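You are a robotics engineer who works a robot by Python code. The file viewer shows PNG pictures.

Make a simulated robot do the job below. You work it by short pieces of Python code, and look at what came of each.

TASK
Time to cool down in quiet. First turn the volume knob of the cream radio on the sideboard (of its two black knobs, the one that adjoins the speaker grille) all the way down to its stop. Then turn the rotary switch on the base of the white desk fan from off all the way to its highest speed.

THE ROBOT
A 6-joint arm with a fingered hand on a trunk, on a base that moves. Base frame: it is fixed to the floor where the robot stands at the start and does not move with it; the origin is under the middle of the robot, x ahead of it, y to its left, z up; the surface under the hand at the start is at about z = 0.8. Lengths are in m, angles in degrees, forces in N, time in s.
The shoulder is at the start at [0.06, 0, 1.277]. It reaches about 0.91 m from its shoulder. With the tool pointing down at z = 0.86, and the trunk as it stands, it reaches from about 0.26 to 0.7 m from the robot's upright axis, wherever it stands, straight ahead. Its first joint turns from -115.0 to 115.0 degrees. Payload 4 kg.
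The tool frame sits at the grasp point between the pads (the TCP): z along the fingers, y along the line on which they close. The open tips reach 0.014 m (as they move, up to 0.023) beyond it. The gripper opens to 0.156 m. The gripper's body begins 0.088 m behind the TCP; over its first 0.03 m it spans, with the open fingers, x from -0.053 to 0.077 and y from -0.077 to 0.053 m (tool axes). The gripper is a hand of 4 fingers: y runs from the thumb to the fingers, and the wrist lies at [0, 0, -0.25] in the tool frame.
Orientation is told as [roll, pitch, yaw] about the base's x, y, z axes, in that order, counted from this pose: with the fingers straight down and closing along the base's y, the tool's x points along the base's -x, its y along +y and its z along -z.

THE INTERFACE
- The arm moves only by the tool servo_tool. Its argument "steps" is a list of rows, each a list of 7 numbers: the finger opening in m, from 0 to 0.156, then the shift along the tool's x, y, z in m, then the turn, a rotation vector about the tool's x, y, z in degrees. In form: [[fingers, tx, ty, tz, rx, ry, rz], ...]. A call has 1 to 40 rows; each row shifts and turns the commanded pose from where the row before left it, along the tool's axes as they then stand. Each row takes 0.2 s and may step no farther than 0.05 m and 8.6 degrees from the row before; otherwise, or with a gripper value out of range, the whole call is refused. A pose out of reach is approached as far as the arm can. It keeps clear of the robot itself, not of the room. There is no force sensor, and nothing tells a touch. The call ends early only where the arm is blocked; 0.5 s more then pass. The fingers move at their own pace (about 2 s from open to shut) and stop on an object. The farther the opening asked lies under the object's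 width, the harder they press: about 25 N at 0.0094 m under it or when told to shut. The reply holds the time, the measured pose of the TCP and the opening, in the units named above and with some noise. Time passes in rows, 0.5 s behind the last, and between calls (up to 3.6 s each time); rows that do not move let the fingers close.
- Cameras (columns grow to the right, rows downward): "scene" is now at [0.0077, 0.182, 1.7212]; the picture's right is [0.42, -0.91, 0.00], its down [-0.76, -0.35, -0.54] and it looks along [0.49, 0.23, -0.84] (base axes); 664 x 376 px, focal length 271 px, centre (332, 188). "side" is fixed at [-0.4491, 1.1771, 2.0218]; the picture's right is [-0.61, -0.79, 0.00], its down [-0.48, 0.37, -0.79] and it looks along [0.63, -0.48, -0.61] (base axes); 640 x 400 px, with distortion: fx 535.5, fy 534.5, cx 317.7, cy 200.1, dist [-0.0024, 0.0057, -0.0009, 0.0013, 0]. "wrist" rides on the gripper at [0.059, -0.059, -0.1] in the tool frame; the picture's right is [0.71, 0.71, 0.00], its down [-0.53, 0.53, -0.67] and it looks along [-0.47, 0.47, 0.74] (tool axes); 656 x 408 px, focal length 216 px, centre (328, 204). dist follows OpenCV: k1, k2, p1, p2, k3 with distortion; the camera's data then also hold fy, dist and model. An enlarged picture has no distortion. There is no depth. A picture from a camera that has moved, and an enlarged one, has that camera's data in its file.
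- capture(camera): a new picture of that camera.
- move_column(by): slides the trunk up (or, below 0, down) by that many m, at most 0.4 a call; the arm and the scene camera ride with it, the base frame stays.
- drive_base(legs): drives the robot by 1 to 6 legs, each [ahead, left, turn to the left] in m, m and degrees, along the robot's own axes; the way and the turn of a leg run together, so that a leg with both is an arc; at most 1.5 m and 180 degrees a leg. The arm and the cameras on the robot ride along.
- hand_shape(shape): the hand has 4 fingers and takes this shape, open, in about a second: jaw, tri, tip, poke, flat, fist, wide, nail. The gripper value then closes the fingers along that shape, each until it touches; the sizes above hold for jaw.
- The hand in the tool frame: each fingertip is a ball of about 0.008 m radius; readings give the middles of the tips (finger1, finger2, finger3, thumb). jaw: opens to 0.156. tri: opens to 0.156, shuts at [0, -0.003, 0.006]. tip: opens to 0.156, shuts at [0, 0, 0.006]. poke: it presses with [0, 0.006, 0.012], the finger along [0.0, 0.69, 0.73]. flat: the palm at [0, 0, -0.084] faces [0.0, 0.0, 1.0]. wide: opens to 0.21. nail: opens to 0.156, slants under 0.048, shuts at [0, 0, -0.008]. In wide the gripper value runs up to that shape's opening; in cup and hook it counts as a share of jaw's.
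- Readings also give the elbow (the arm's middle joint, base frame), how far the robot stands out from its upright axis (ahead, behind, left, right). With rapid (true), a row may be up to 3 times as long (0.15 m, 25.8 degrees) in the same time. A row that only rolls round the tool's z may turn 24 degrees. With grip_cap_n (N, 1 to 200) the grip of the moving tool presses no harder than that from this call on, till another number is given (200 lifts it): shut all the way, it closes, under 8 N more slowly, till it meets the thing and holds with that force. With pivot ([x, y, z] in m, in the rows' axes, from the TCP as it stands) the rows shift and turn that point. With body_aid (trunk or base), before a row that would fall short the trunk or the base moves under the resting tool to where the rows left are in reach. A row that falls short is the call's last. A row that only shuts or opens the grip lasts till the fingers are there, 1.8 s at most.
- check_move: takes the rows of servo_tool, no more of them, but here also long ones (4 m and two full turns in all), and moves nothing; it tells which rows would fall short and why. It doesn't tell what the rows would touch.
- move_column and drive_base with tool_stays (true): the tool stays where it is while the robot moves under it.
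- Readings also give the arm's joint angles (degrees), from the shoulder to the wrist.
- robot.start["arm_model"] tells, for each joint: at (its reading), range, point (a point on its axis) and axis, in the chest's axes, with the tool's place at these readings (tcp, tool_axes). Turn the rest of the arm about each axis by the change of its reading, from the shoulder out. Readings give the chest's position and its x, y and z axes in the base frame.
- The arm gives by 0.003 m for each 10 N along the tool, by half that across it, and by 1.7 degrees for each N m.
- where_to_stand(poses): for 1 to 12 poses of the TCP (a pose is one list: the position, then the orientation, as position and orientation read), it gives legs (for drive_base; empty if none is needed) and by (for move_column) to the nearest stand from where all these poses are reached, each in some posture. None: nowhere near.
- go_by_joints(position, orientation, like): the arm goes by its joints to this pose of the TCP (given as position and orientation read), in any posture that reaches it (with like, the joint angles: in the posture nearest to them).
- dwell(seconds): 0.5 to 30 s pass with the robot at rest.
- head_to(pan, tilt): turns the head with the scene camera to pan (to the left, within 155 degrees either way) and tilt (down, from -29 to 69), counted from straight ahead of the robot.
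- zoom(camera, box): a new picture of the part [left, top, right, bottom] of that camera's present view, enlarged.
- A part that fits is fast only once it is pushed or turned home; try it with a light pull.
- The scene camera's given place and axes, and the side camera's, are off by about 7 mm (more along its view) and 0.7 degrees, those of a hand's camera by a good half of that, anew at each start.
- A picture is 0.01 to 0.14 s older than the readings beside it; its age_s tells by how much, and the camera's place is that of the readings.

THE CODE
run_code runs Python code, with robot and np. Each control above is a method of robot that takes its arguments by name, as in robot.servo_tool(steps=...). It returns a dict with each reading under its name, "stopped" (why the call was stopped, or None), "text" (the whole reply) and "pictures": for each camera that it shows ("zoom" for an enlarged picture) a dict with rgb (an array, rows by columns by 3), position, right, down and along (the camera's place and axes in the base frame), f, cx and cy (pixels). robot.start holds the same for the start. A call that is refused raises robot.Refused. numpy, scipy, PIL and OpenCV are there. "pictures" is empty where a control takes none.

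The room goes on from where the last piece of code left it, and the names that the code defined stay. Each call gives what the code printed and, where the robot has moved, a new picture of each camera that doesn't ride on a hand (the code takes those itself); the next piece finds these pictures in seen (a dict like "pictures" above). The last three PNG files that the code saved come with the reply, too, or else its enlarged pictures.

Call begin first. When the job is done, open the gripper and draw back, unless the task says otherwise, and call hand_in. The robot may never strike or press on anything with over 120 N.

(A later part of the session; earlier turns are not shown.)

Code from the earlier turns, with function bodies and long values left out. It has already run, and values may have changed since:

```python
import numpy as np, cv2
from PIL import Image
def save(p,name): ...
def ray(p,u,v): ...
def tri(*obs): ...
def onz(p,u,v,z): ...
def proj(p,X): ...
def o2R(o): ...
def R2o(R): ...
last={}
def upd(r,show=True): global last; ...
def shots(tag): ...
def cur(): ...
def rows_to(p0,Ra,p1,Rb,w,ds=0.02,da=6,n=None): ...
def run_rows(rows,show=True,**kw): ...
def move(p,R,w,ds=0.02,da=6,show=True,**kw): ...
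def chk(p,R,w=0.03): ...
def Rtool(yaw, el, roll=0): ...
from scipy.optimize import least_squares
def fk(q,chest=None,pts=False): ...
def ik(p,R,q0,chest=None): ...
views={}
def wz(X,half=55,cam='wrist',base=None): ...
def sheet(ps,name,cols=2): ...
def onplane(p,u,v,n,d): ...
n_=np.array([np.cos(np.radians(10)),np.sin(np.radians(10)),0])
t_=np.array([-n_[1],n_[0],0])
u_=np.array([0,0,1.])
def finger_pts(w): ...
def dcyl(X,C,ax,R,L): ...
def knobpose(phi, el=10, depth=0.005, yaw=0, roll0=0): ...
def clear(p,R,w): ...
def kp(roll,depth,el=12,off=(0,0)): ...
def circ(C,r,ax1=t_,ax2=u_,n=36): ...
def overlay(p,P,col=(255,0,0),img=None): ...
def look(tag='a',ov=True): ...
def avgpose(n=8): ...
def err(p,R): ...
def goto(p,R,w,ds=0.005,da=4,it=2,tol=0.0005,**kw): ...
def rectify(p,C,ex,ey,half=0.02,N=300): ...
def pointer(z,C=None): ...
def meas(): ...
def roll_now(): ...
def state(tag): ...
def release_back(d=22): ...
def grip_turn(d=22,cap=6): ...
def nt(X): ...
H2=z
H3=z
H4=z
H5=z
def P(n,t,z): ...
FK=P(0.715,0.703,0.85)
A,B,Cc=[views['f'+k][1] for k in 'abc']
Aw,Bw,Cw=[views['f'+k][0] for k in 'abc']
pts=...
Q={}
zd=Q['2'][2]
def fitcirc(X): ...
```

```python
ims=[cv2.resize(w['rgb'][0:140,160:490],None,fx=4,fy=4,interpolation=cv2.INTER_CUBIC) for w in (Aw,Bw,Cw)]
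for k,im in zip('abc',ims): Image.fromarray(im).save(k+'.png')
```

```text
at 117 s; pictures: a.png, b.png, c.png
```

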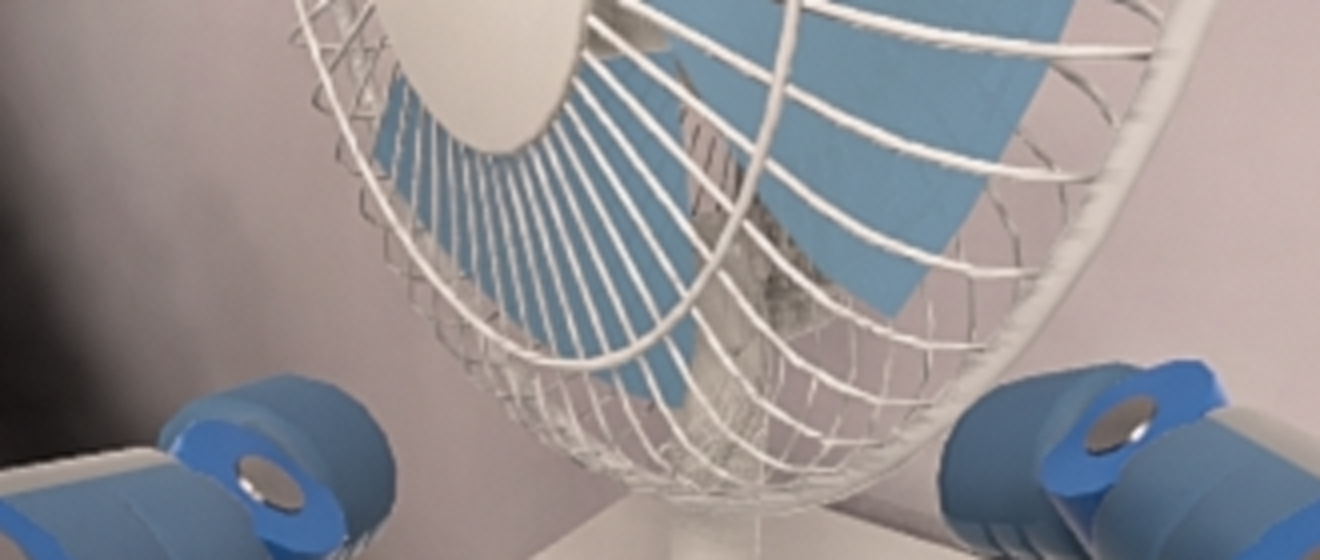

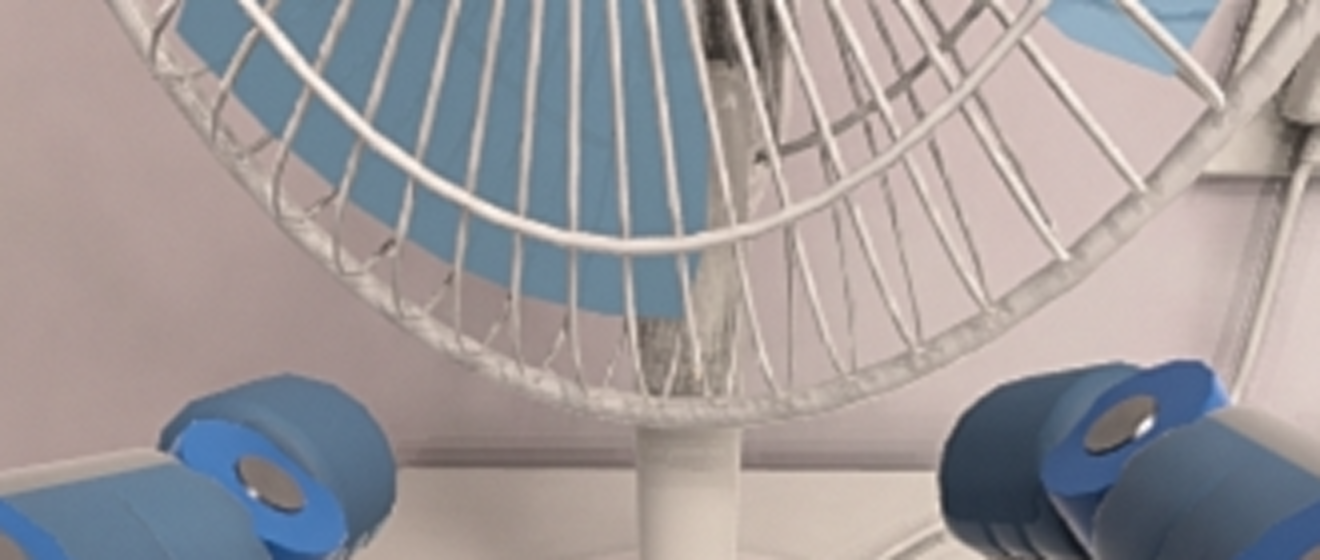

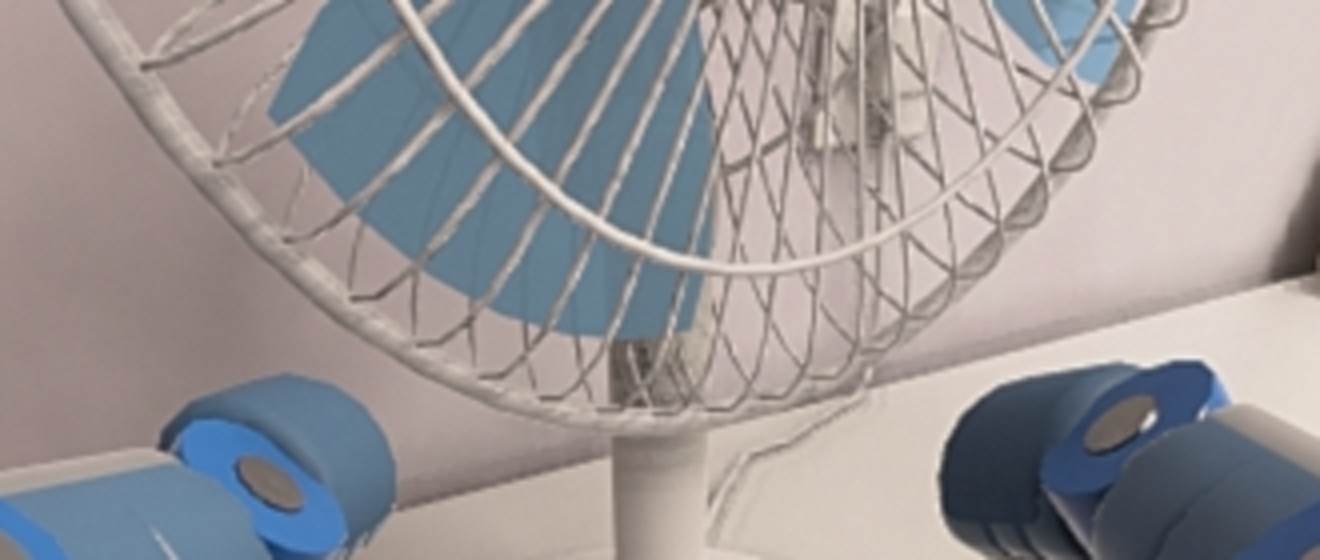

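```python
inner={0:[(300,10),(345,130),(420,265),(510,345),(580,365),(660,330),(740,210),(793,10)],1:[(245,5),(340,110),(470,205),(640,246),(800,215),(940,115),(1040,10)],2:[(400,5),(470,110),(590,220),(750,269),(880,240),(1010,135),(1110,10)]}
outer={0:[(1195,10),(1130,170),(1030,310),(900,445),(770,498)],1:[(125,10),(230,165),(400,310),(690,412),(950,345),(1150,195),(1300,30)],2:[(75,10),(200,165),(350,310),(520,405),(660,423),(880,350),(1030,210)]}
WS=(Aw,Bw,Cw)
def axis_(x): return np.array([np.cos(x[3])*np.cos(x[4]),np.sin(x[3])*np.cos(x[4]),np.sin(x[4])])
def res(x):
    ax=axis_(x);out=[]
    for D_,C,r in [(inner,x[:3]-ax*x[7],x[5]),(outer,x[:3],x[6])]:
        for k,L in D_.items():
            for u,v in L:
                X=onplane(WS[k],160+(u+.5)/4-.5,(v+.5)/4-.5,ax,C@ax) if False else None
                oo,dd=ray(WS[k],160+(u+.5)/4-.5,(v+.5)/4-.5);X=oo+dd*((C-oo)@ax)/(dd@ax)
                out.append(np.linalg.norm(X-C)-r)
    return np.array(out)
s=least_squares(res,[*P(0.76,0.70,1.07),0,0,0.07,0.125,0.05]);x=s.x;CC=x[:3];AX=axis_(x)
print(nt(CC),np.degrees(x[3:5]),x[5:],np.abs(s.fun).max())
FC=P(0.7188,0.7085,0.8545)  # centre of the top of the knob's cylinder
print('switch rel. cage: axial',(FC-CC)@AX,'z',FC[2]-CC[2])
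prof=np.array([[0,-x[7]-0.010],[0.04,-x[7]-0.008],[x[5],-x[7]-0.002],[0.5*(x[5]+x[6]),-x[7]*0.80],[x[6]*0.93,-x[7]*0.55],[x[6]+0.002,-x[7]*0.25],[x[6]+0.005,0],[x[6],0.02],[0.08,0.05]])
pf=np.vstack([np.linspace(a,b,12) for a,b in zip(prof[:-1],prof[1:])])
e1=np.cross(AX,u_);e1/=np.linalg.norm(e1);e2=np.cross(e1,AX)
pp=[CC+AX*a+r*(np.cos(th)*e1+np.sin(th)*e2) for r,a in prof[2:7] for th in np.linspace(0,2*np.pi,120)]
sheet([overlay(w,pp) for w in WS],'a.png')
def dcage(X):
    d=X-CC;a=d@AX;r=np.linalg.norm(d-a[...,None]*AX,axis=-1)
    D=np.hypot(r[...,None]-pf[:,0],a[...,None]-pf[:,1]).min(-1)
    inside=(a>np.interp(r,prof[:7,0],prof[:7,1],right=1))&(a<0.04)
    return np.where(inside,-D,D)
body=np.array([[0,0,-0.105,0.045],[0,0,-0.135,0.04],[0,0,-0.16,0.035],[0,0,-0.19,0.045],[0,0,-0.22,0.045],[0,0,-0.25,0.055],[0.062,-0.062,-0.108,0.022]])
def fclear(p,R,w):
    F=finger_pts(w).reshape(-1,4);G=np.vstack([F,body]);X=p+G[:,:3]@R.T;rad=G[:,3]
    cage=dcage(X)-rad
    dial=(dcyl(X,FC*[1,1,0]+[0,0,0.838],-u_,0.035,0.03)-rad).min()
    neck=(dcyl(X,FC*[1,1,0]+AX*[1,1,0]*0.068+[0,0,1.0],-u_,0.02,0.2)-rad).min()
    return np.round(np.array([cage[:len(F)].min(),cage[len(F):-1].min(),cage[-1],dial,neck,(X[:,2]-rad-0.8).min()])*1000,1)
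print('fingers,body,camera vs cage; dial, neck, table')
for el in [75,70,65,60,55,50]:
    for yaw in [30,0,-30]:
        R=Rtool(yaw,el,180);p=FC+[0,0,0.002]-R@np.array([0,0,0.006])
        print(el,yaw,fclear(p,R,0.03),fclear(p,R,0.045))
```

```text
[0.7457 0.704  1.0693] [-0.33620273  0.02266304] [0.08526183 0.13256012 0.03760975] 0.0020284302916000474
switch rel. cage: axial -0.02738682693421079 z -0.21477537977528027
fingers,body,camera vs cage; dial, neck, table
75 30 [-30.2 -25.4  77.8   5.4   3.1  43.4] [-30.2 -25.4  77.8   4.   -0.6  42. ]
75 0 [-17.5 -22.1  87.5   5.4  21.7  43.4] [-17.5 -22.1  87.5   4.   21.1  42. ]
75 -30 [-30.  -25.3  78.1   5.4   3.6  43.4] [-30.  -25.3  78.1   4.   -0.2  42. ]
70 30 [-21.8 -16.7  87.6   3.9   5.5  41.9] [-21.8 -16.7  87.6   2.    1.6  40. ]
70 0 [ -8.5 -12.5  98.    3.9  23.4  41.9] [ -8.5 -12.5  98.    2.   22.1  40. ]
70 -30 [-21.6 -16.5  88.    3.9   5.8  41.9] [-21.6 -16.5  88.    2.    2.   40. ]
65 30 [-13.3  -7.8  97.    2.4   7.7  40.4] [-13.3  -7.8  97.    0.1   4.   38.1]
65 0 [ -0.3  -2.8 107.9   2.4  25.1  40.4] [-3.000e-01 -2.800e+00  1.079e+02  1.000e-01  2.290e+01  3.810e+01]
65 -30 [-13.1  -7.7  97.4   2.4   8.1  40.4] [-13.1  -7.7  97.4   0.1   4.4  38.1]
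60 30 [ -5.5   1.1 106.4   1.   10.1  39. ] [ -5.8   1.1 106.4  -1.7   6.7  36.3]
60 0 [  7.9   6.8 117.1   1.   26.2  39. ] [  7.3   6.8 117.1  -1.7  23.8  36.3]
60 -30 [ -5.3   1.2 106.7   1.   10.4  39. ] [ -5.6   1.2 106.7  -1.7   7.1  36.3]
55 30 [  1.    9.9 115.6  -0.4  12.6  37.6] [ -1.2   9.9 115.6  -3.5   9.4  34.5]
55 0 [ 13.9  16.3 125.6  -0.4  27.1  37.6] [ 11.8  16.3 125.6  -3.5  24.9  34.5]
55 -30 [  1.1  10.1 115.8  -0.4  12.9  37.6] [ -1.   10.1 115.8  -3.5   9.8  34.5]
50 30 [  5.4  18.5 124.4  -1.7  15.2  36.3] [  3.   18.5 124.4  -5.1  12.4  32.9]
50 0 [ 17.6  25.7 133.8  -1.7  28.1  36.3] [ 15.3  25.7 133.8  -5.1  26.1  32.9]
50 -30 [  5.5  18.7 124.7  -1.7  15.6  36.3] [  3.1  18.7 124.7  -5.1  12.8  32.9]
at 117 s; pictures: a.png
```

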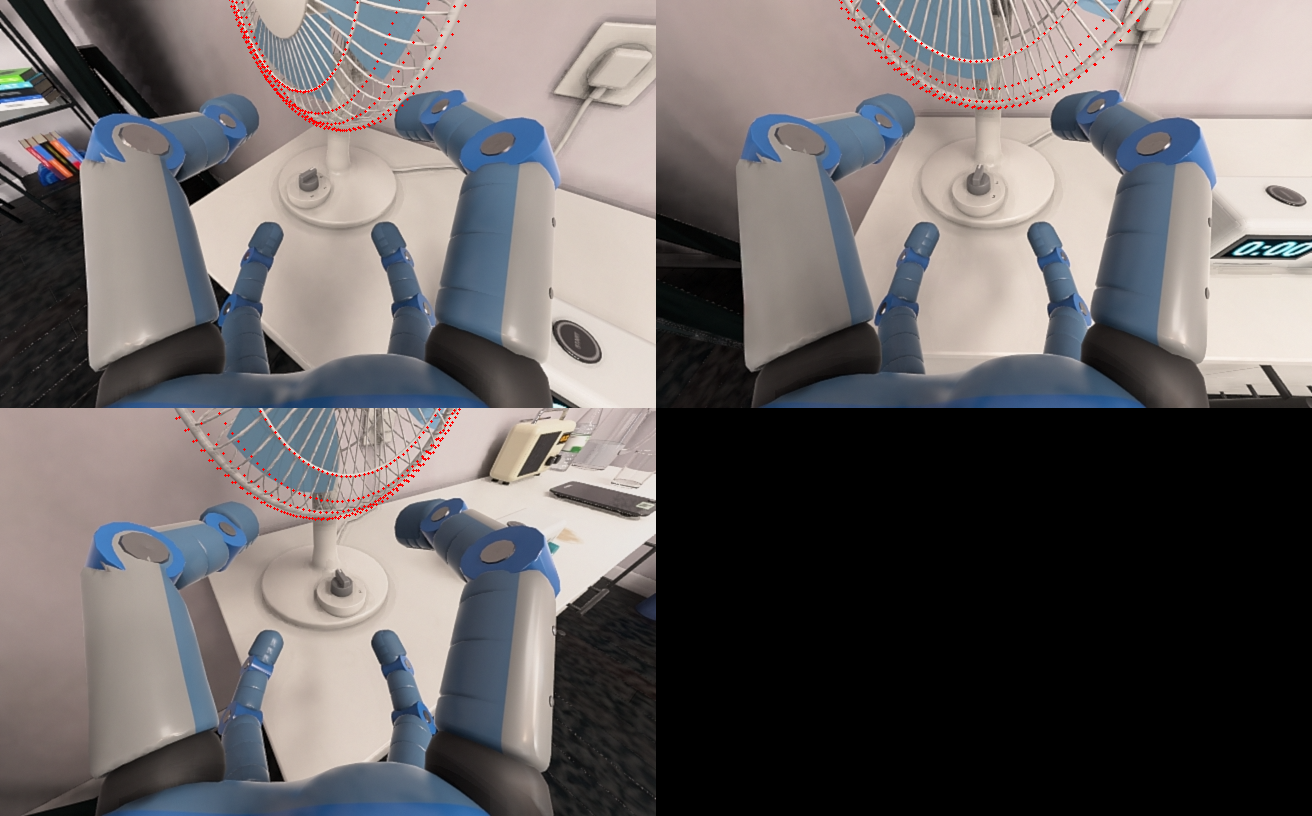

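```python
def dknob(X,barang):
    c=dcyl(X,FC,-u_,0.0153,0.0165)
    a=np.radians(barang);b1=np.array([np.cos(a),np.sin(a),0]);b2=np.array([-b1[1],b1[0],0]);d=X-(FC+[0,0,0.005])
    q=np.abs(np.stack([d@b1,d@b2,d[...,2]],-1))-np.array([0.0145,0.0045,0.0055])
    b=np.linalg.norm(np.maximum(q,0),axis=-1)+np.minimum(q.max(-1),0)
    dl=dcyl(X,FC*[1,1,0]+[0,0,0.838],-u_,0.035,0.03)
    return np.stack([c,b,dl],-1)
def fpose(yaw,el,h,fw=0,roll=180):
    R=Rtool(yaw,el,roll);a=np.radians(yaw)
    return FC+[fw*np.cos(a),fw*np.sin(a),h]-R@np.array([0,0,0.006]),R
def contacts(yaw,el,h,fw,barang,r0=0.03):
    p,R=fpose(yaw,el,h,fw);out=[]
    for d in [(1,0),(0,1),(-1,0),(0,-1)]:
        for r in np.arange(r0,0.0075,-0.0002):
            X=p+R@np.array([r*d[0],r*d[1],0.006]);D=dknob(X,barang)
            if D.min()<0.0072: break
        g=np.array([(dknob(X+e*1e-5,barang).min()-D.min())/1e-5 for e in np.eye(3)])
        out.append('%s r%.1f z%.1f nz%.2f'%(['cyl','bar','DIAL'][D.argmin()] if D.min()<0.0072 else 'none',r*1000,(X[2]-FC[2])*1000,g[2]))
    return out
for el in [52,47]:
  for rel in [0,15,75,90]:
    for h,fw in [(0.003,0),(0.005,0),(0.004,0.003),(0.004,-0.003)]:
        print(el,rel,h,fw,contacts(rel,el,h,fw,0))
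for el in [52,50,47,44]:
    for yaw in [35,30,0,-30,-40,-50,-60]:
        p,R=fpose(yaw,el,0.004);print(el,yaw,fclear(p,R,0.025)[[0,1,3,4]],fclear(p,R,0.042)[[0,1,3,4]])
```

```text
52 0 0.003 0 ['DIAL r30.0 z-10.1 nz1.00', 'bar r16.4 z10.1 nz0.00', 'bar r16.4 z10.1 nz0.00', 'DIAL r30.0 z-10.1 nz1.00']
52 0 0.005 0 ['cyl r24.8 z-5.8 nz0.00', 'bar r16.2 z12.1 nz0.22', 'bar r16.2 z12.1 nz0.22', 'cyl r24.8 z-5.8 nz0.00']
52 0 0.004 0.003 ['cyl r26.8 z-7.7 nz0.00', 'bar r16.4 z11.1 nz0.09', 'bar r16.4 z11.1 nz0.09', 'cyl r26.8 z-7.7 nz0.00']
52 0 0.004 -0.003 ['cyl r22.6 z-5.8 nz0.00', 'bar r16.4 z11.1 nz0.09', 'bar r16.4 z11.1 nz0.09', 'cyl r22.6 z-5.8 nz0.00']
52 15 0.003 0 ['DIAL r30.0 z-10.1 nz1.00', 'bar r14.0 z9.1 nz0.00', 'bar r21.2 z12.2 nz0.24', 'DIAL r30.0 z-10.1 nz1.00']
52 15 0.005 0 ['cyl r24.8 z-5.8 nz0.00', 'bar r14.0 z11.1 nz0.08', 'bar r20.2 z13.8 nz0.46', 'cyl r24.8 z-5.8 nz0.00']
52 15 0.004 0.003 ['cyl r26.8 z-7.7 nz0.00', 'bar r13.2 z9.7 nz0.00', 'bar r20.6 z13.0 nz0.35', 'cyl r26.8 z-7.7 nz0.00']
52 15 0.004 -0.003 ['cyl r22.6 z-5.8 nz0.00', 'bar r15.0 z10.5 nz0.00', 'bar r19.6 z12.5 nz0.29', 'cyl r22.6 z-5.8 nz0.00']
52 75 0.003 0 ['DIAL r30.0 z-10.1 nz1.00', 'bar r16.2 z10.1 nz0.00', 'bar r23.8 z13.4 nz0.40', 'DIAL r30.0 z-10.1 nz1.00']
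52 75 0.005 0 ['cyl r24.8 z-5.8 nz0.00', 'bar r16.0 z12.0 nz0.20', 'bar r22.8 z14.9 nz0.62', 'cyl r24.8 z-5.8 nz0.00']
52 75 0.004 0.003 ['cyl r26.8 z-7.7 nz0.00', 'bar r12.2 z9.3 nz0.00', 'bar r20.6 z13.0 nz0.35', 'cyl r26.8 z-7.7 nz0.00']
52 75 0.004 -0.003 ['cyl r22.6 z-5.8 nz0.00', 'bar r19.6 z12.5 nz0.29', 'bar r25.0 z14.9 nz0.62', 'cyl r22.6 z-5.8 nz0.00']
52 90 0.003 0 ['DIAL r30.0 z-10.1 nz1.00', 'bar r20.6 z12.0 nz0.21', 'bar r20.6 z12.0 nz0.21', 'DIAL r30.0 z-10.1 nz1.00']
52 90 0.005 0 ['cyl r24.8 z-5.8 nz0.00', 'bar r19.6 z13.5 nz0.43', 'bar r19.6 z13.5 nz0.43', 'cyl r24.8 z-5.8 nz0.00']
52 90 0.004 0.003 ['cyl r26.8 z-7.7 nz0.00', 'bar r15.6 z10.8 nz0.04', 'bar r15.6 z10.8 nz0.04', 'cyl r26.8 z-7.7 nz0.00']
52 90 0.004 -0.003 ['cyl r22.6 z-5.8 nz0.00', 'bar r23.6 z14.3 nz0.53', 'bar r23.6 z14.3 nz0.53', 'cyl r22.6 z-5.8 nz0.00']
47 0 0.003 0 ['DIAL r30.0 z-11.5 nz1.00', 'bar r16.4 z10.9 nz0.06', 'bar r16.4 z10.9 nz0.06', 'DIAL r30.0 z-11.5 nz1.00']
47 0 0.005 0 ['DIAL r30.0 z-9.5 nz1.00', 'bar r16.0 z12.7 nz0.31', 'bar r16.0 z12.7 nz0.31', 'DIAL r30.0 z-9.5 nz1.00']
47 0 0.004 0.003 ['DIAL r30.0 z-10.5 nz1.00', 'bar r16.2 z11.8 nz0.19', 'bar r16.2 z11.8 nz0.19', 'DIAL r30.0 z-10.5 nz1.00']
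47 0 0.004 -0.003 ['DIAL r30.0 z-10.5 nz1.00', 'bar r16.2 z11.8 nz0.19', 'bar r16.2 z11.8 nz0.19', 'DIAL r30.0 z-10.5 nz1.00']
47 15 0.003 0 ['DIAL r30.0 z-11.5 nz1.00', 'bar r14.2 z9.8 nz0.00', 'bar r20.4 z12.8 nz0.33', 'DIAL r30.0 z-11.5 nz1.00']
47 15 0.005 0 ['DIAL r30.0 z-9.5 nz1.00', 'bar r14.0 z11.8 nz0.18', 'bar r19.2 z14.3 nz0.53', 'DIAL r30.0 z-9.5 nz1.00']
47 15 0.004 0.003 ['DIAL r30.0 z-10.5 nz1.00', 'bar r13.2 z10.4 nz0.00', 'bar r20.4 z13.8 nz0.46', 'DIAL r30.0 z-10.5 nz1.00']
47 15 0.004 -0.003 ['DIAL r30.0 z-10.5 nz1.00', 'bar r15.2 z11.3 nz0.12', 'bar r18.8 z13.1 nz0.36', 'DIAL r30.0 z-10.5 nz1.00']
47 75 0.003 0 ['DIAL r30.0 z-11.5 nz1.00', 'bar r17.0 z11.2 nz0.10', 'bar r23.8 z14.5 nz0.57', 'DIAL r30.0 z-11.5 nz1.00']
47 75 0.005 0 ['DIAL r30.0 z-9.5 nz1.00', 'bar r16.4 z12.9 nz0.34', 'bar r22.4 z15.8 nz0.76', 'DIAL r30.0 z-9.5 nz1.00']
47 75 0.004 0.003 ['DIAL r30.0 z-10.5 nz1.00', 'bar r12.8 z10.2 nz0.00', 'bar r21.0 z14.1 nz0.51', 'DIAL r30.0 z-10.5 nz1.00']
47 75 0.004 -0.003 ['DIAL r30.0 z-10.5 nz1.00', 'bar r20.2 z13.7 nz0.45', 'bar r24.4 z15.8 nz0.75', 'DIAL r30.0 z-10.5 nz1.00']
47 90 0.003 0 ['DIAL r30.0 z-11.5 nz1.00', 'bar r21.4 z13.3 nz0.39', 'bar r21.4 z13.3 nz0.39', 'DIAL r30.0 z-11.5 nz1.00']
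47 90 0.005 0 ['DIAL r30.0 z-9.5 nz1.00', 'bar r20.0 z14.6 nz0.58', 'bar r20.0 z14.6 nz0.58', 'DIAL r30.0 z-9.5 nz1.00']
47 90 0.004 0.003 ['DIAL r30.0 z-10.5 nz1.00', 'bar r16.4 z11.9 nz0.20', 'bar r16.4 z11.9 nz0.20', 'DIAL r30.0 z-10.5 nz1.00']
47 90 0.004 -0.003 ['DIAL r30.0 z-10.5 nz1.00', 'bar r23.6 z15.4 nz0.69', 'bar r23.6 z15.4 nz0.69', 'DIAL r30.0 z-10.5 nz1.00']
52 35 [ 1.1 11.9  1.9 13. ] [-1.5 11.9 -1.8  9. ]
52 30 [ 3.  14.4  1.9 15.2] [ 0.1 14.4 -1.8 11.7]
52 0 [15.5 21.2  1.9 28.5] [12.8 21.2 -1.8 26. ]
52 -30 [ 3.1 14.6  1.9 15.6] [ 0.2 14.6 -1.8 12.1]
52 -40 [-1.1  9.4  1.9 11.3] [-3.7  9.4 -1.8  6.8]
52 -50 [-5.8  3.3  1.9  8. ] [-7.4  3.3 -1.8  2.7]
52 -60 [-12.3  -3.3   1.9   6.3] [-12.3  -3.3  -1.8   0.6]
50 35 [ 2.8 15.3  1.4 14. ] [-0.1 15.3 -2.4 10.1]
50 30 [ 4.7 17.8  1.4 16.3] [ 1.9 17.8 -2.4 12.9]
50 0 [17.  24.9  1.4 28.9] [14.4 24.9 -2.4 26.4]
50 -30 [ 4.9 18.   1.4 16.6] [ 2.  18.  -2.4 13.3]
50 -40 [ 0.9 12.7  1.4 12.2] [-1.6 12.7 -2.4  7.9]
50 -50 [-3.2  6.6  1.4  8.9] [-5.4  6.6 -2.4  3.7]
50 -60 [-9.5 -0.2  1.4  6.9] [-9.5 -0.2 -2.4  1.3]
47 35 [ 5.4 20.3  0.7 15.5] [ 2.5 20.3 -3.4 11.9]
47 30 [ 7.4 22.9  0.7 17.8] [ 4.2 22.9 -3.4 14.7]
47 0 [19.4 30.4  0.7 29.4] [16.8 30.4 -3.4 27.2]
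47 -30 [ 7.4 23.1  0.7 18.1] [ 4.3 23.1 -3.4 15.1]
47 -40 [ 3.5 17.8  0.7 13.7] [ 0.6 17.8 -3.4  9.6]
47 -50 [-0.5 11.6  0.7 10.1] [-3.  11.6 -3.4  5.2]
47 -60 [-5.3  4.4  0.7  7.8] [-6.6  4.4 -3.4  2.4]
44 35 [ 8.  25.4  0.1 17.1] [ 4.8 25.4 -4.2 13.7]
44 30 [ 9.7 28.   0.1 19.4] [ 6.6 28.  -4.2 16.2]
44 0 [21.9 35.8  0.1 30.1] [19.4 35.8 -4.2 28. ]
44 -30 [ 9.8 28.2  0.1 19.7] [ 6.6 28.2 -4.2 16.4]
44 -40 [ 6.2 22.8  0.1 15.2] [ 3.3 22.8 -4.2 11.4]
44 -50 [ 2.4 16.6  0.1 11.5] [-0.2 16.6 -4.2  6.8]
44 -60 [-1.7  9.   0.1  8.8] [-3.8  9.  -4.2  3.5]
at 117 s; pictures: none, as the robot has not moved
```

```python
move(P(0.50,0.70,1.05),Rtool(10,10,0),0.04)
C=np.array(last['chest axes']).T
for (rn,rt,zc) in [(0.0,0.78,0.90),(-0.05,0.78,0.90),(0.0,0.78,0.82),(-0.04,0.80,0.82)]:
    ch=(P(rn,rt,zc),C);print(rn,rt,zc)
    q=[0,40,0,60,0,40,-45]
    for yaw,back in [(30,0),(0,0),(-30,0),(0,0.12)]:
        p,R=fpose(yaw,51,0.005);p=p-[back,0,-back*0.5];print('  ',yaw,back,ik(p,R,q,ch))
print(last['trunk travel left (down, up)'],last['chest position'])
```

```text
{'stopped': None, 'time_s': 119.0, 'position': [0.3714, 0.7768, 1.0504], 'orientation': [-76.1, 44.2, 109.8], 'width': 0.0385, 'joint angles': [-14.1, 31.1, 0.0, 135.1, 14.8, -66.8, 131.5]}
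0.0 0.78 0.9
   30 0 (array([ 13.7,  29.4,   0. ,  82.1,  33.4,  39.7, -99.6]), np.float64(0.0))
   0 0 (array([  4.6,  25.5,   0. ,  87.9,  -6.8,  27.9, -35. ]), np.float64(0.0))
   -30 0 (array([ -3.8,  31.9,   0. ,  78. , -37. ,  46. ,  19. ]), np.float64(0.0))
   0 0.12 (array([  3.1,   1.2,   0. , 109.7,  -8.2,  30.6, -32.7]), np.float64(0.0))
-0.05 0.78 0.9
   30 0 (array([ 12.5,  39.3,   0. ,  66.2,  29.3,  44.2, -93.5]), np.float64(0.0))
   0 0 (array([  4.2,  35. ,   0. ,  73.1,  -6.3,  33.1, -35.4]), np.float64(0.0))
   -30 0 (array([ -3.5,  42.7,   0. ,  60.5, -33.4,  51.4,  13.5]), np.float64(0.0))
   0 0.12 (array([  2.7,  10.1,   0. ,  99.1,  -8.3,  32.3, -32.5]), np.float64(0.0))
0.0 0.78 0.82
   30 0 (array([ 13.7,  26.7,   0. ,  72.9,  27.4,  49.9, -91.1]), np.float64(0.0))
   0 0 (array([  4.6,  22.4,   0. ,  79.1,  -5. ,  39.7, -37.2]), np.float64(0.0))
   -30 0 (array([ -3.8,  29.6,   0. ,  68.5, -31.5,  55.8,  10.4]), np.float64(0.0))
   0 0.12 (array([  3.1,  -1. ,   0. ,  98.9,  -6.1,  43.4, -35.4]), np.float64(0.0))
-0.04 0.8 0.82
   30 0 (array([ 14.7,  36.8,   0. ,  57.1,  26. ,  55.4, -89. ]), np.float64(0.0))
   0 0 (array([  6.4,  31.3,   0. ,  65.9,  -3. ,  43.9, -40.2]), np.float64(0.0))
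   -30 0 (array([ -1.5,  39.2,   0. ,  53.2, -28.7,  59.6,   4.8]), np.float64(0.0))
   0 0.12 (array([  5.4,   6.7,   0. ,  90.1,  -3.8,  44.4, -38.9]), np.float64(0.0))
[-0.732, 0.258] [-0.2144, 0.5993, 1.1779]
at 119 s; pictures: scene, side
```

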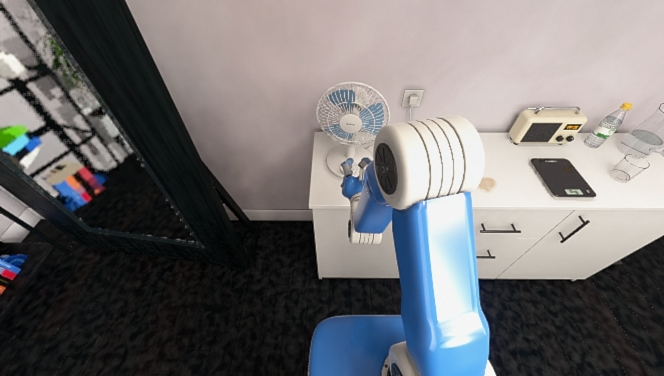

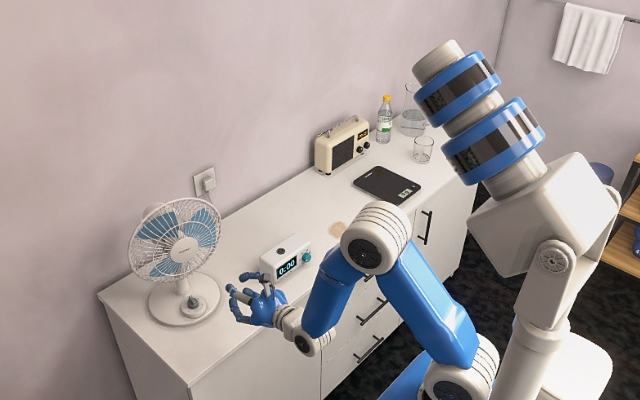

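```python
r=upd(robot.drive_base(legs=[[0,0.15,0]]));print(nt(np.r_[r['robot x, y, heading'][:2],0]),nt(cur()[0]))
r=upd(robot.move_column(by=-0.15,tool_stays=True))
p=P(0.48,0.80,1.02);R=Rtool(10,51,180)
q,c=ik(p,R,[0,10,0,100,0,30,-45]);print(q,c)
q0=np.array(last['joint angles'])
for k in np.linspace(0,1,6): print(nt(fk(q0*(1-k)+q*k)[0]))
```

```text
{'stopped': None, 'time_s': 122.2, 'position': [0.3454, 0.9259, 1.0493], 'orientation': [-76.3, 44.1, 109.7], 'width': 0.0385, 'joint angles': [-14.2, 31.3, 0.0, 135.1, 14.9, -67.0, 131.5]}
[-0.1065  0.7745  0.    ] [0.5009 0.8519 1.0493]
{'stopped': None, 'time_s': 125.1, 'position': [0.3453, 0.9264, 1.0496], 'orientation': [-76.4, 44.1, 109.7], 'width': 0.0385, 'joint angles': [-14.2, 3.5, 0.0, 136.1, 21.1, -41.4, 121.4]}
[ -3.7   0.8   0.  115.6  -5.2  24.7 -37.6] 0.0
[0.5001 0.8525 1.0499]
[0.5097 0.8619 1.0392]
[0.512 0.862 1.03 ]
[0.5077 0.8518 1.0228]
[0.497  0.8309 1.0191]
[0.4802 0.8003 1.0205]
at 125 s; pictures: scene, side
```

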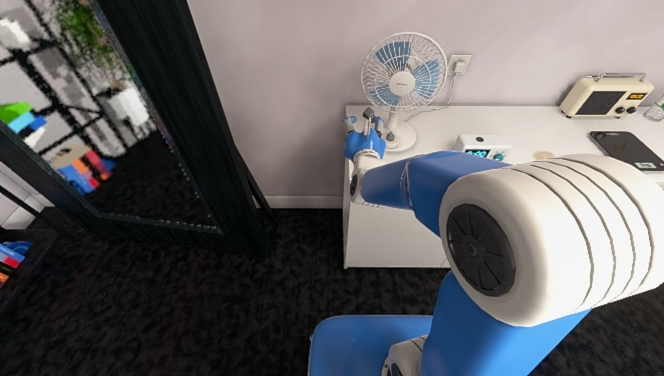

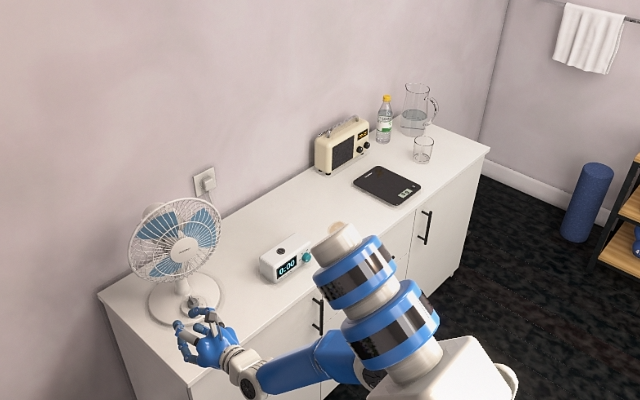

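```python
r=upd(robot.go_by_joints(position=p.tolist(),orientation=R2o(R).tolist(),like=q.tolist()))
r=upd(robot.drive_base(legs=[[0.075,0,0]]));print(nt(np.r_[r['robot x, y, heading'][:2],0]),nt(cur()[0]))
r=upd(robot.move_column(by=-0.16,tool_stays=False) if False else robot.move_column(by=-0.06))
r=upd(robot.move_column(by=-0.11,tool_stays=True))
r=upd(robot.head_to(pan=-21,tilt=30),False)
p,R=fpose(0,51,0.005)
move(p+[-0.09,0,0.04],R,0.045,ds=0.015)
def knobmodel(barang):
    a=np.radians(barang);b1=np.array([np.cos(a),np.sin(a),0]);b2=np.array([-b1[1],b1[0],0])
    Pp=circ(FC,0.0153,n_,t_)+circ(FC-0.0165*u_,0.0153,n_,t_)+circ(FC-0.0165*u_,0.035,n_,t_)
    for s in np.linspace(-1,1,12):
        for e in (-1,1): Pp+=[FC+b1*0.0145*s+b2*0.0045*e+0.0105*u_]
    return Pp
def flook(tag='a',barang=None):
    b,z=wz(FC,half=80);im=overlay(z,knobmodel(barang)) if barang is not None else z['rgb']
    _,s=wz(FC+[0,0,0.05],half=60,cam='side');_,h=wz(FC+[0,0,0.04],half=56,cam='scene')
    sheet([b,im,s,h],tag+'.png');views['F'+tag]=(b,z,dict(last),s,h)
flook('a',0)
```

```text
{'stopped': None, 'time_s': 129.1, 'position': [0.3338, 0.8712, 1.0201], 'orientation': [29.8, -26.4, -42.2], 'width': 0.0385, 'joint angles': [-3.9, 0.7, 0.0, 115.6, -5.7, 24.8, -37.0]}
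{'stopped': None, 'time_s': 131.4, 'position': [0.4069, 0.8849, 1.0209], 'orientation': [29.8, -26.4, -42.2], 'width': 0.0385, 'joint angles': [-3.9, 0.8, 0.0, 115.6, -5.6, 24.8, -37.0]}
[-0.0315  0.7768  0.    ] [0.5544 0.8008 1.0209]
{'stopped': None, 'time_s': 132.7, 'position': [0.4082, 0.8836, 0.9602], 'orientation': [29.8, -26.4, -42.2], 'width': 0.0385, 'joint angles': [-3.8, 0.9, 0.0, 115.8, -5.7, 24.4, -37.0]}
{'stopped': None, 'time_s': 134.9, 'position': [0.4082, 0.8827, 0.9612], 'orientation': [29.8, -26.4, -42.2], 'width': 0.0385, 'joint angles': [-3.9, -3.3, 0.0, 101.8, -3.5, 42.5, -39.6]}
{'stopped': None, 'time_s': 139.0, 'position': [0.4906, 0.8216, 0.9043], 'orientation': [29.9, -26.3, -52.0], 'width': 0.0438, 'joint angles': [3.1, 11.2, 0.0, 94.3, -6.9, 35.8, -34.2]}
at 139 s; pictures: scene, side, a.png
```

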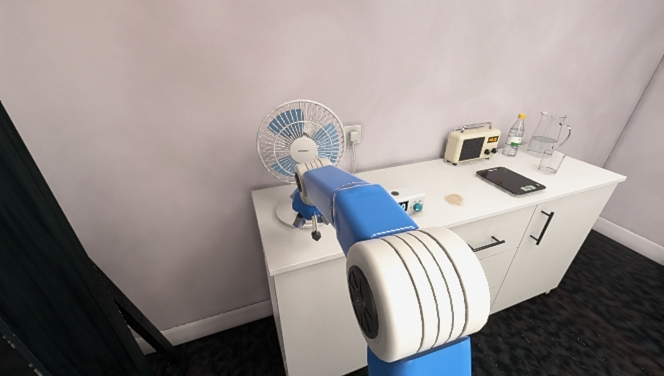

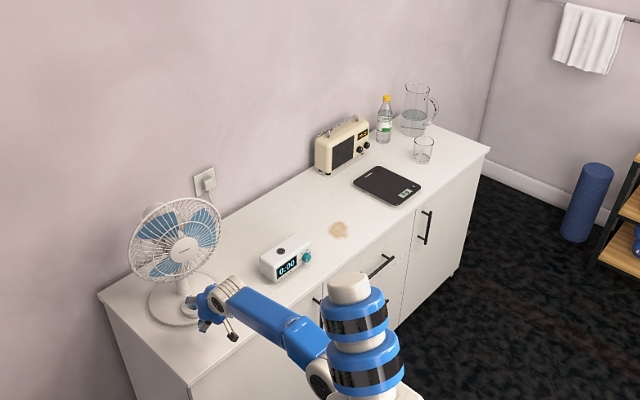

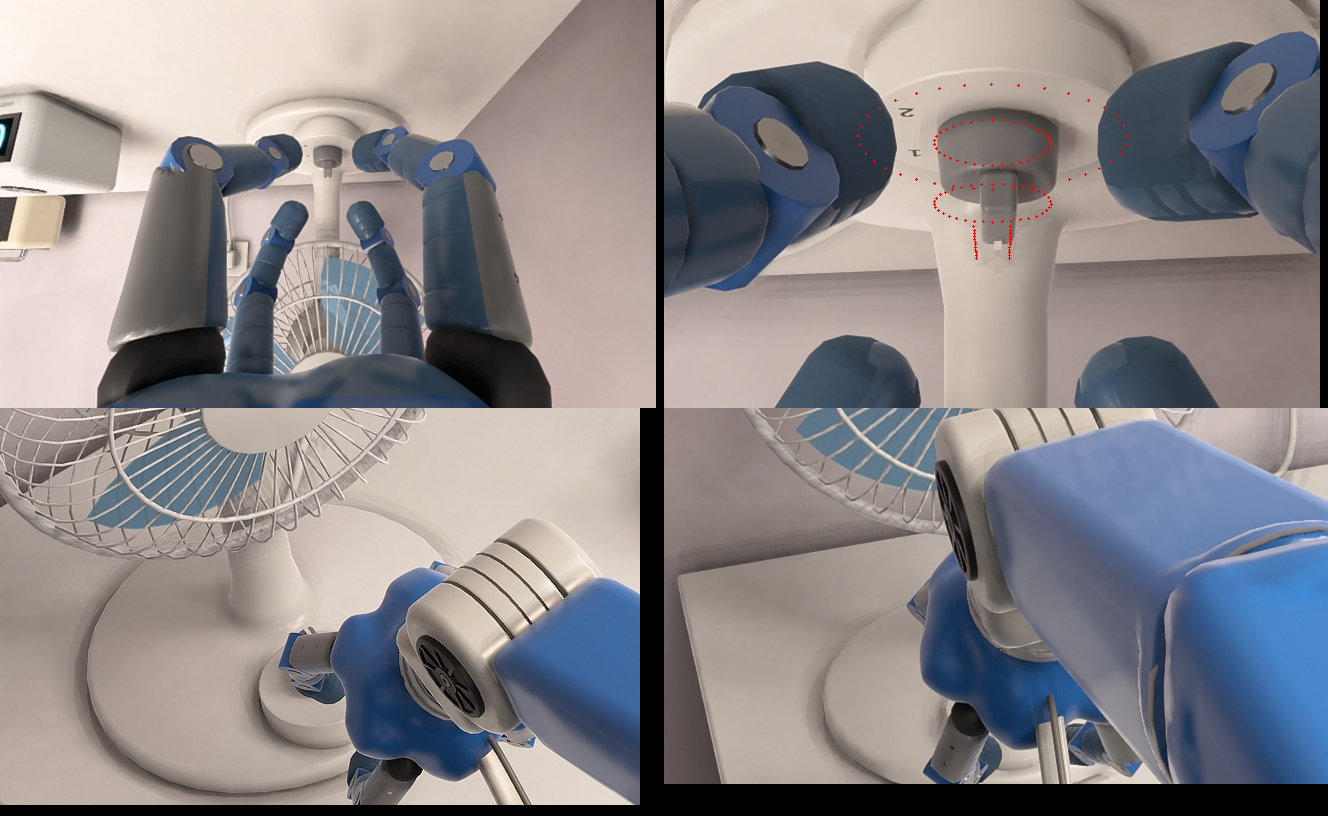

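```python
FC=FC+[0.0003,0.0006,-0.0018];CC=CC+[0,0,-0.0018]
p,R=fpose(8,51,0.014,-0.03);move(p,R,0.04,ds=0.01,da=3)
p,R=fpose(8,51,0.012,-0.006);goto(p,R,0.04,ds=0.004,it=1)
upd(robot.dwell(seconds=1),False);print(err(p,R),fclear(*cur(),0.04))
flook('a',0)
def bigwrist(name,box=[240,110,416,250]):
    z=robot.zoom(camera='wrist',box=box)['pictures']['zoom']
    Image.fromarray(cv2.resize(z['rgb'][::-1,::-1],None,fx=1.8,fy=1.8,interpolation=cv2.INTER_CUBIC)).save(name);return z
zb=bigwrist('b.png')
```

```text
{'stopped': None, 'time_s': 140.8, 'position': [0.5531, 0.8185, 0.8714], 'orientation': [29.7, -26.5, -44.0], 'width': 0.0388, 'joint angles': [6.6, 23.7, 0.0, 82.8, 5.2, 34.9, -53.2]}
goto err [ 0.6 -0.7 -0.9] [0.3 0.3 0.3] None 0.0388 [6.4, 28.1, 0.0, 76.5, 4.9, 36.2, -52.9]
(array([ 0.7, -0.7, -1.1]), array([0.3, 0.3, 0.3])) [  8.2  25.7 132.9   5.5  29.3  43.5]
at 144 s; pictures: scene, side, a.png, b.png
```

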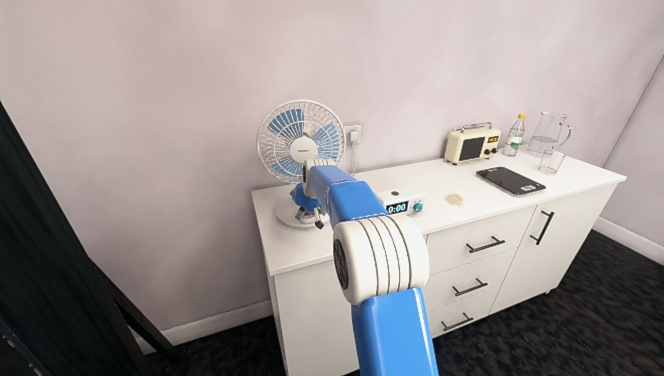

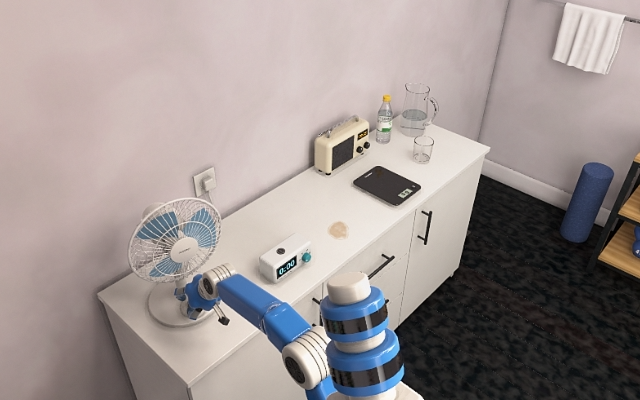

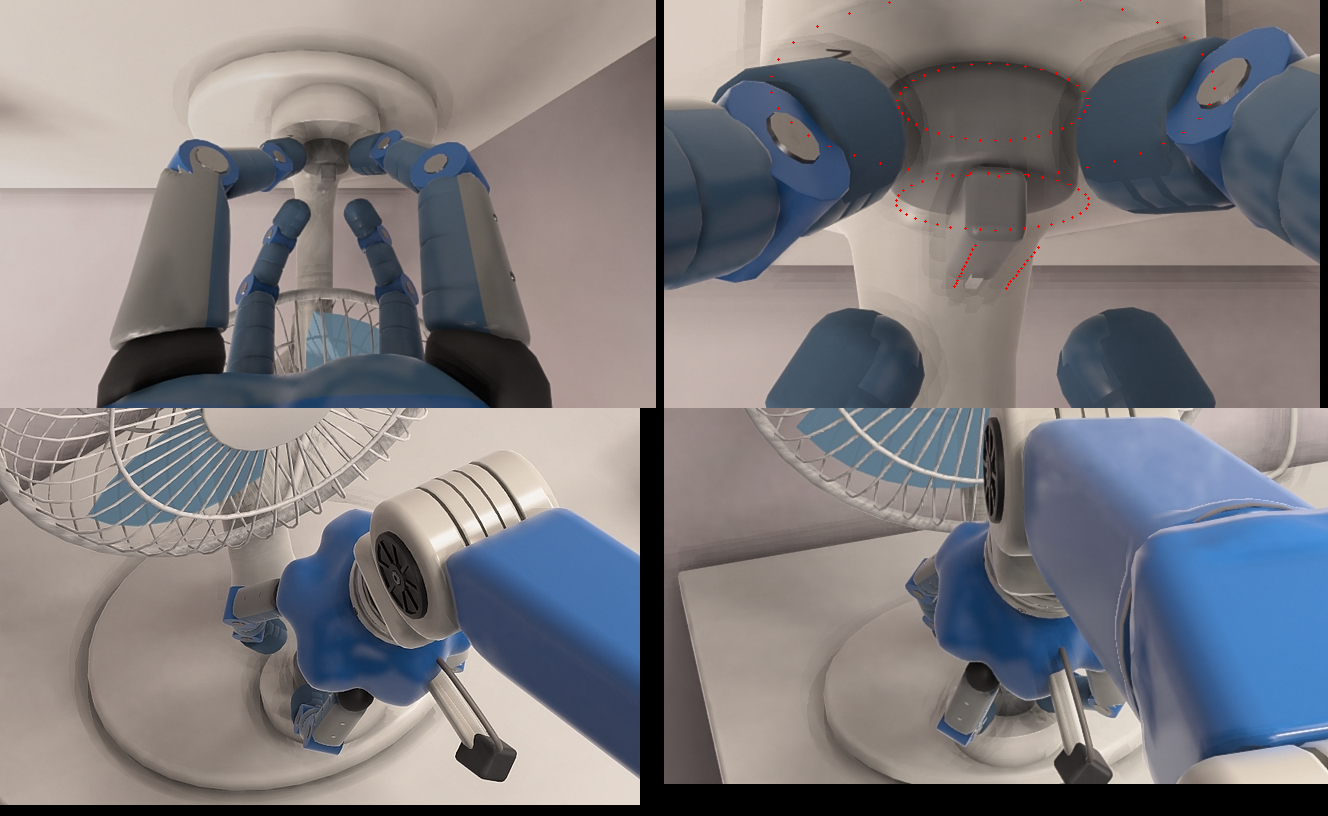

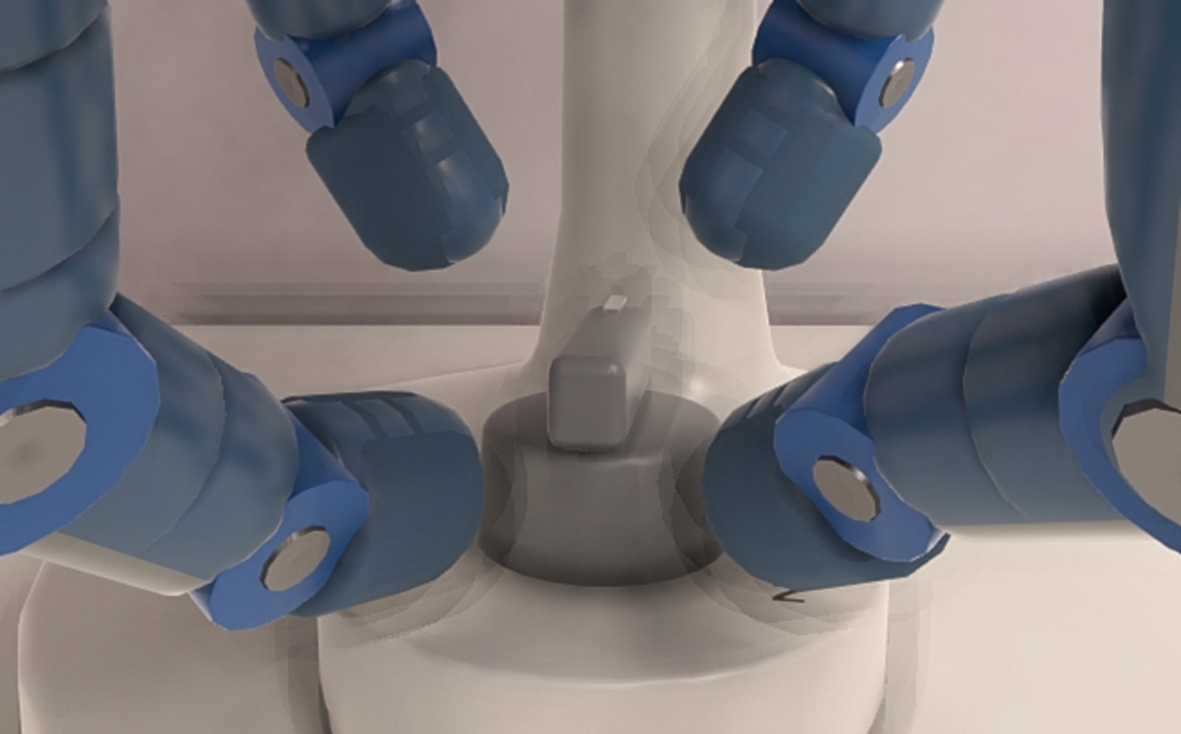

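```python
p,R=fpose(8,51,0.0055,0.0);goto(p,R,0.04,ds=0.003,it=1)
upd(robot.dwell(seconds=1),False);print(err(p,R),last['fingertips'])
zb=bigwrist('a.png')
r=upd(robot.servo_tool(steps=[[0.002,0,0,0,0,0,0]]*3,grip_cap_n=5));print(r['fingertips'],err(p,R))
print([np.round((cur()[0]+cur()[1]@np.array(f)-FC)*1000,1) for f in last['fingertips']])
zb=bigwrist('b.png');flook('c')
```

```text
goto err [0.2 0.7 0.5] [-0.  -0.1  0.1] None 0.0388 [6.5, 30.0, 0.0, 74.6, 5.1, 36.7, -53.0]
(array([0.3, 0.6, 0.3]), array([-0. , -0.1,  0.1])) [[0.0284, 0.0004, 0.0063], [0.0005, 0.0277, 0.0058], [-0.0286, -0.0004, 0.006], [-0.0005, -0.028, 0.0063]]
{'stopped': None, 'time_s': 148.1, 'position': [0.5827, 0.822, 0.8633], 'orientation': [29.7, -26.4, -44.0], 'width': 0.0269, 'joint angles': [6.4, 30.0, 0.0, 74.5, 5.0, 36.7, -52.8]}
[[0.0243, 0.0001, 0.006], [-0.0002, 0.0129, 0.0073], [-0.0177, -0.0008, 0.0071], [0.0, -0.0257, 0.0058]] (array([-1.2,  0.8, -0.4]), array([-0. , -0.1,  0.1]))
[array([-14.3,  14.6,  -4.8]), array([ 8. ,  9.4, 10.7]), array([ 13. , -12.2,  12.6]), array([-10.3, -20.6,  -5.3])]
at 148 s; pictures: scene, side, a.png, b.png, c.png
```

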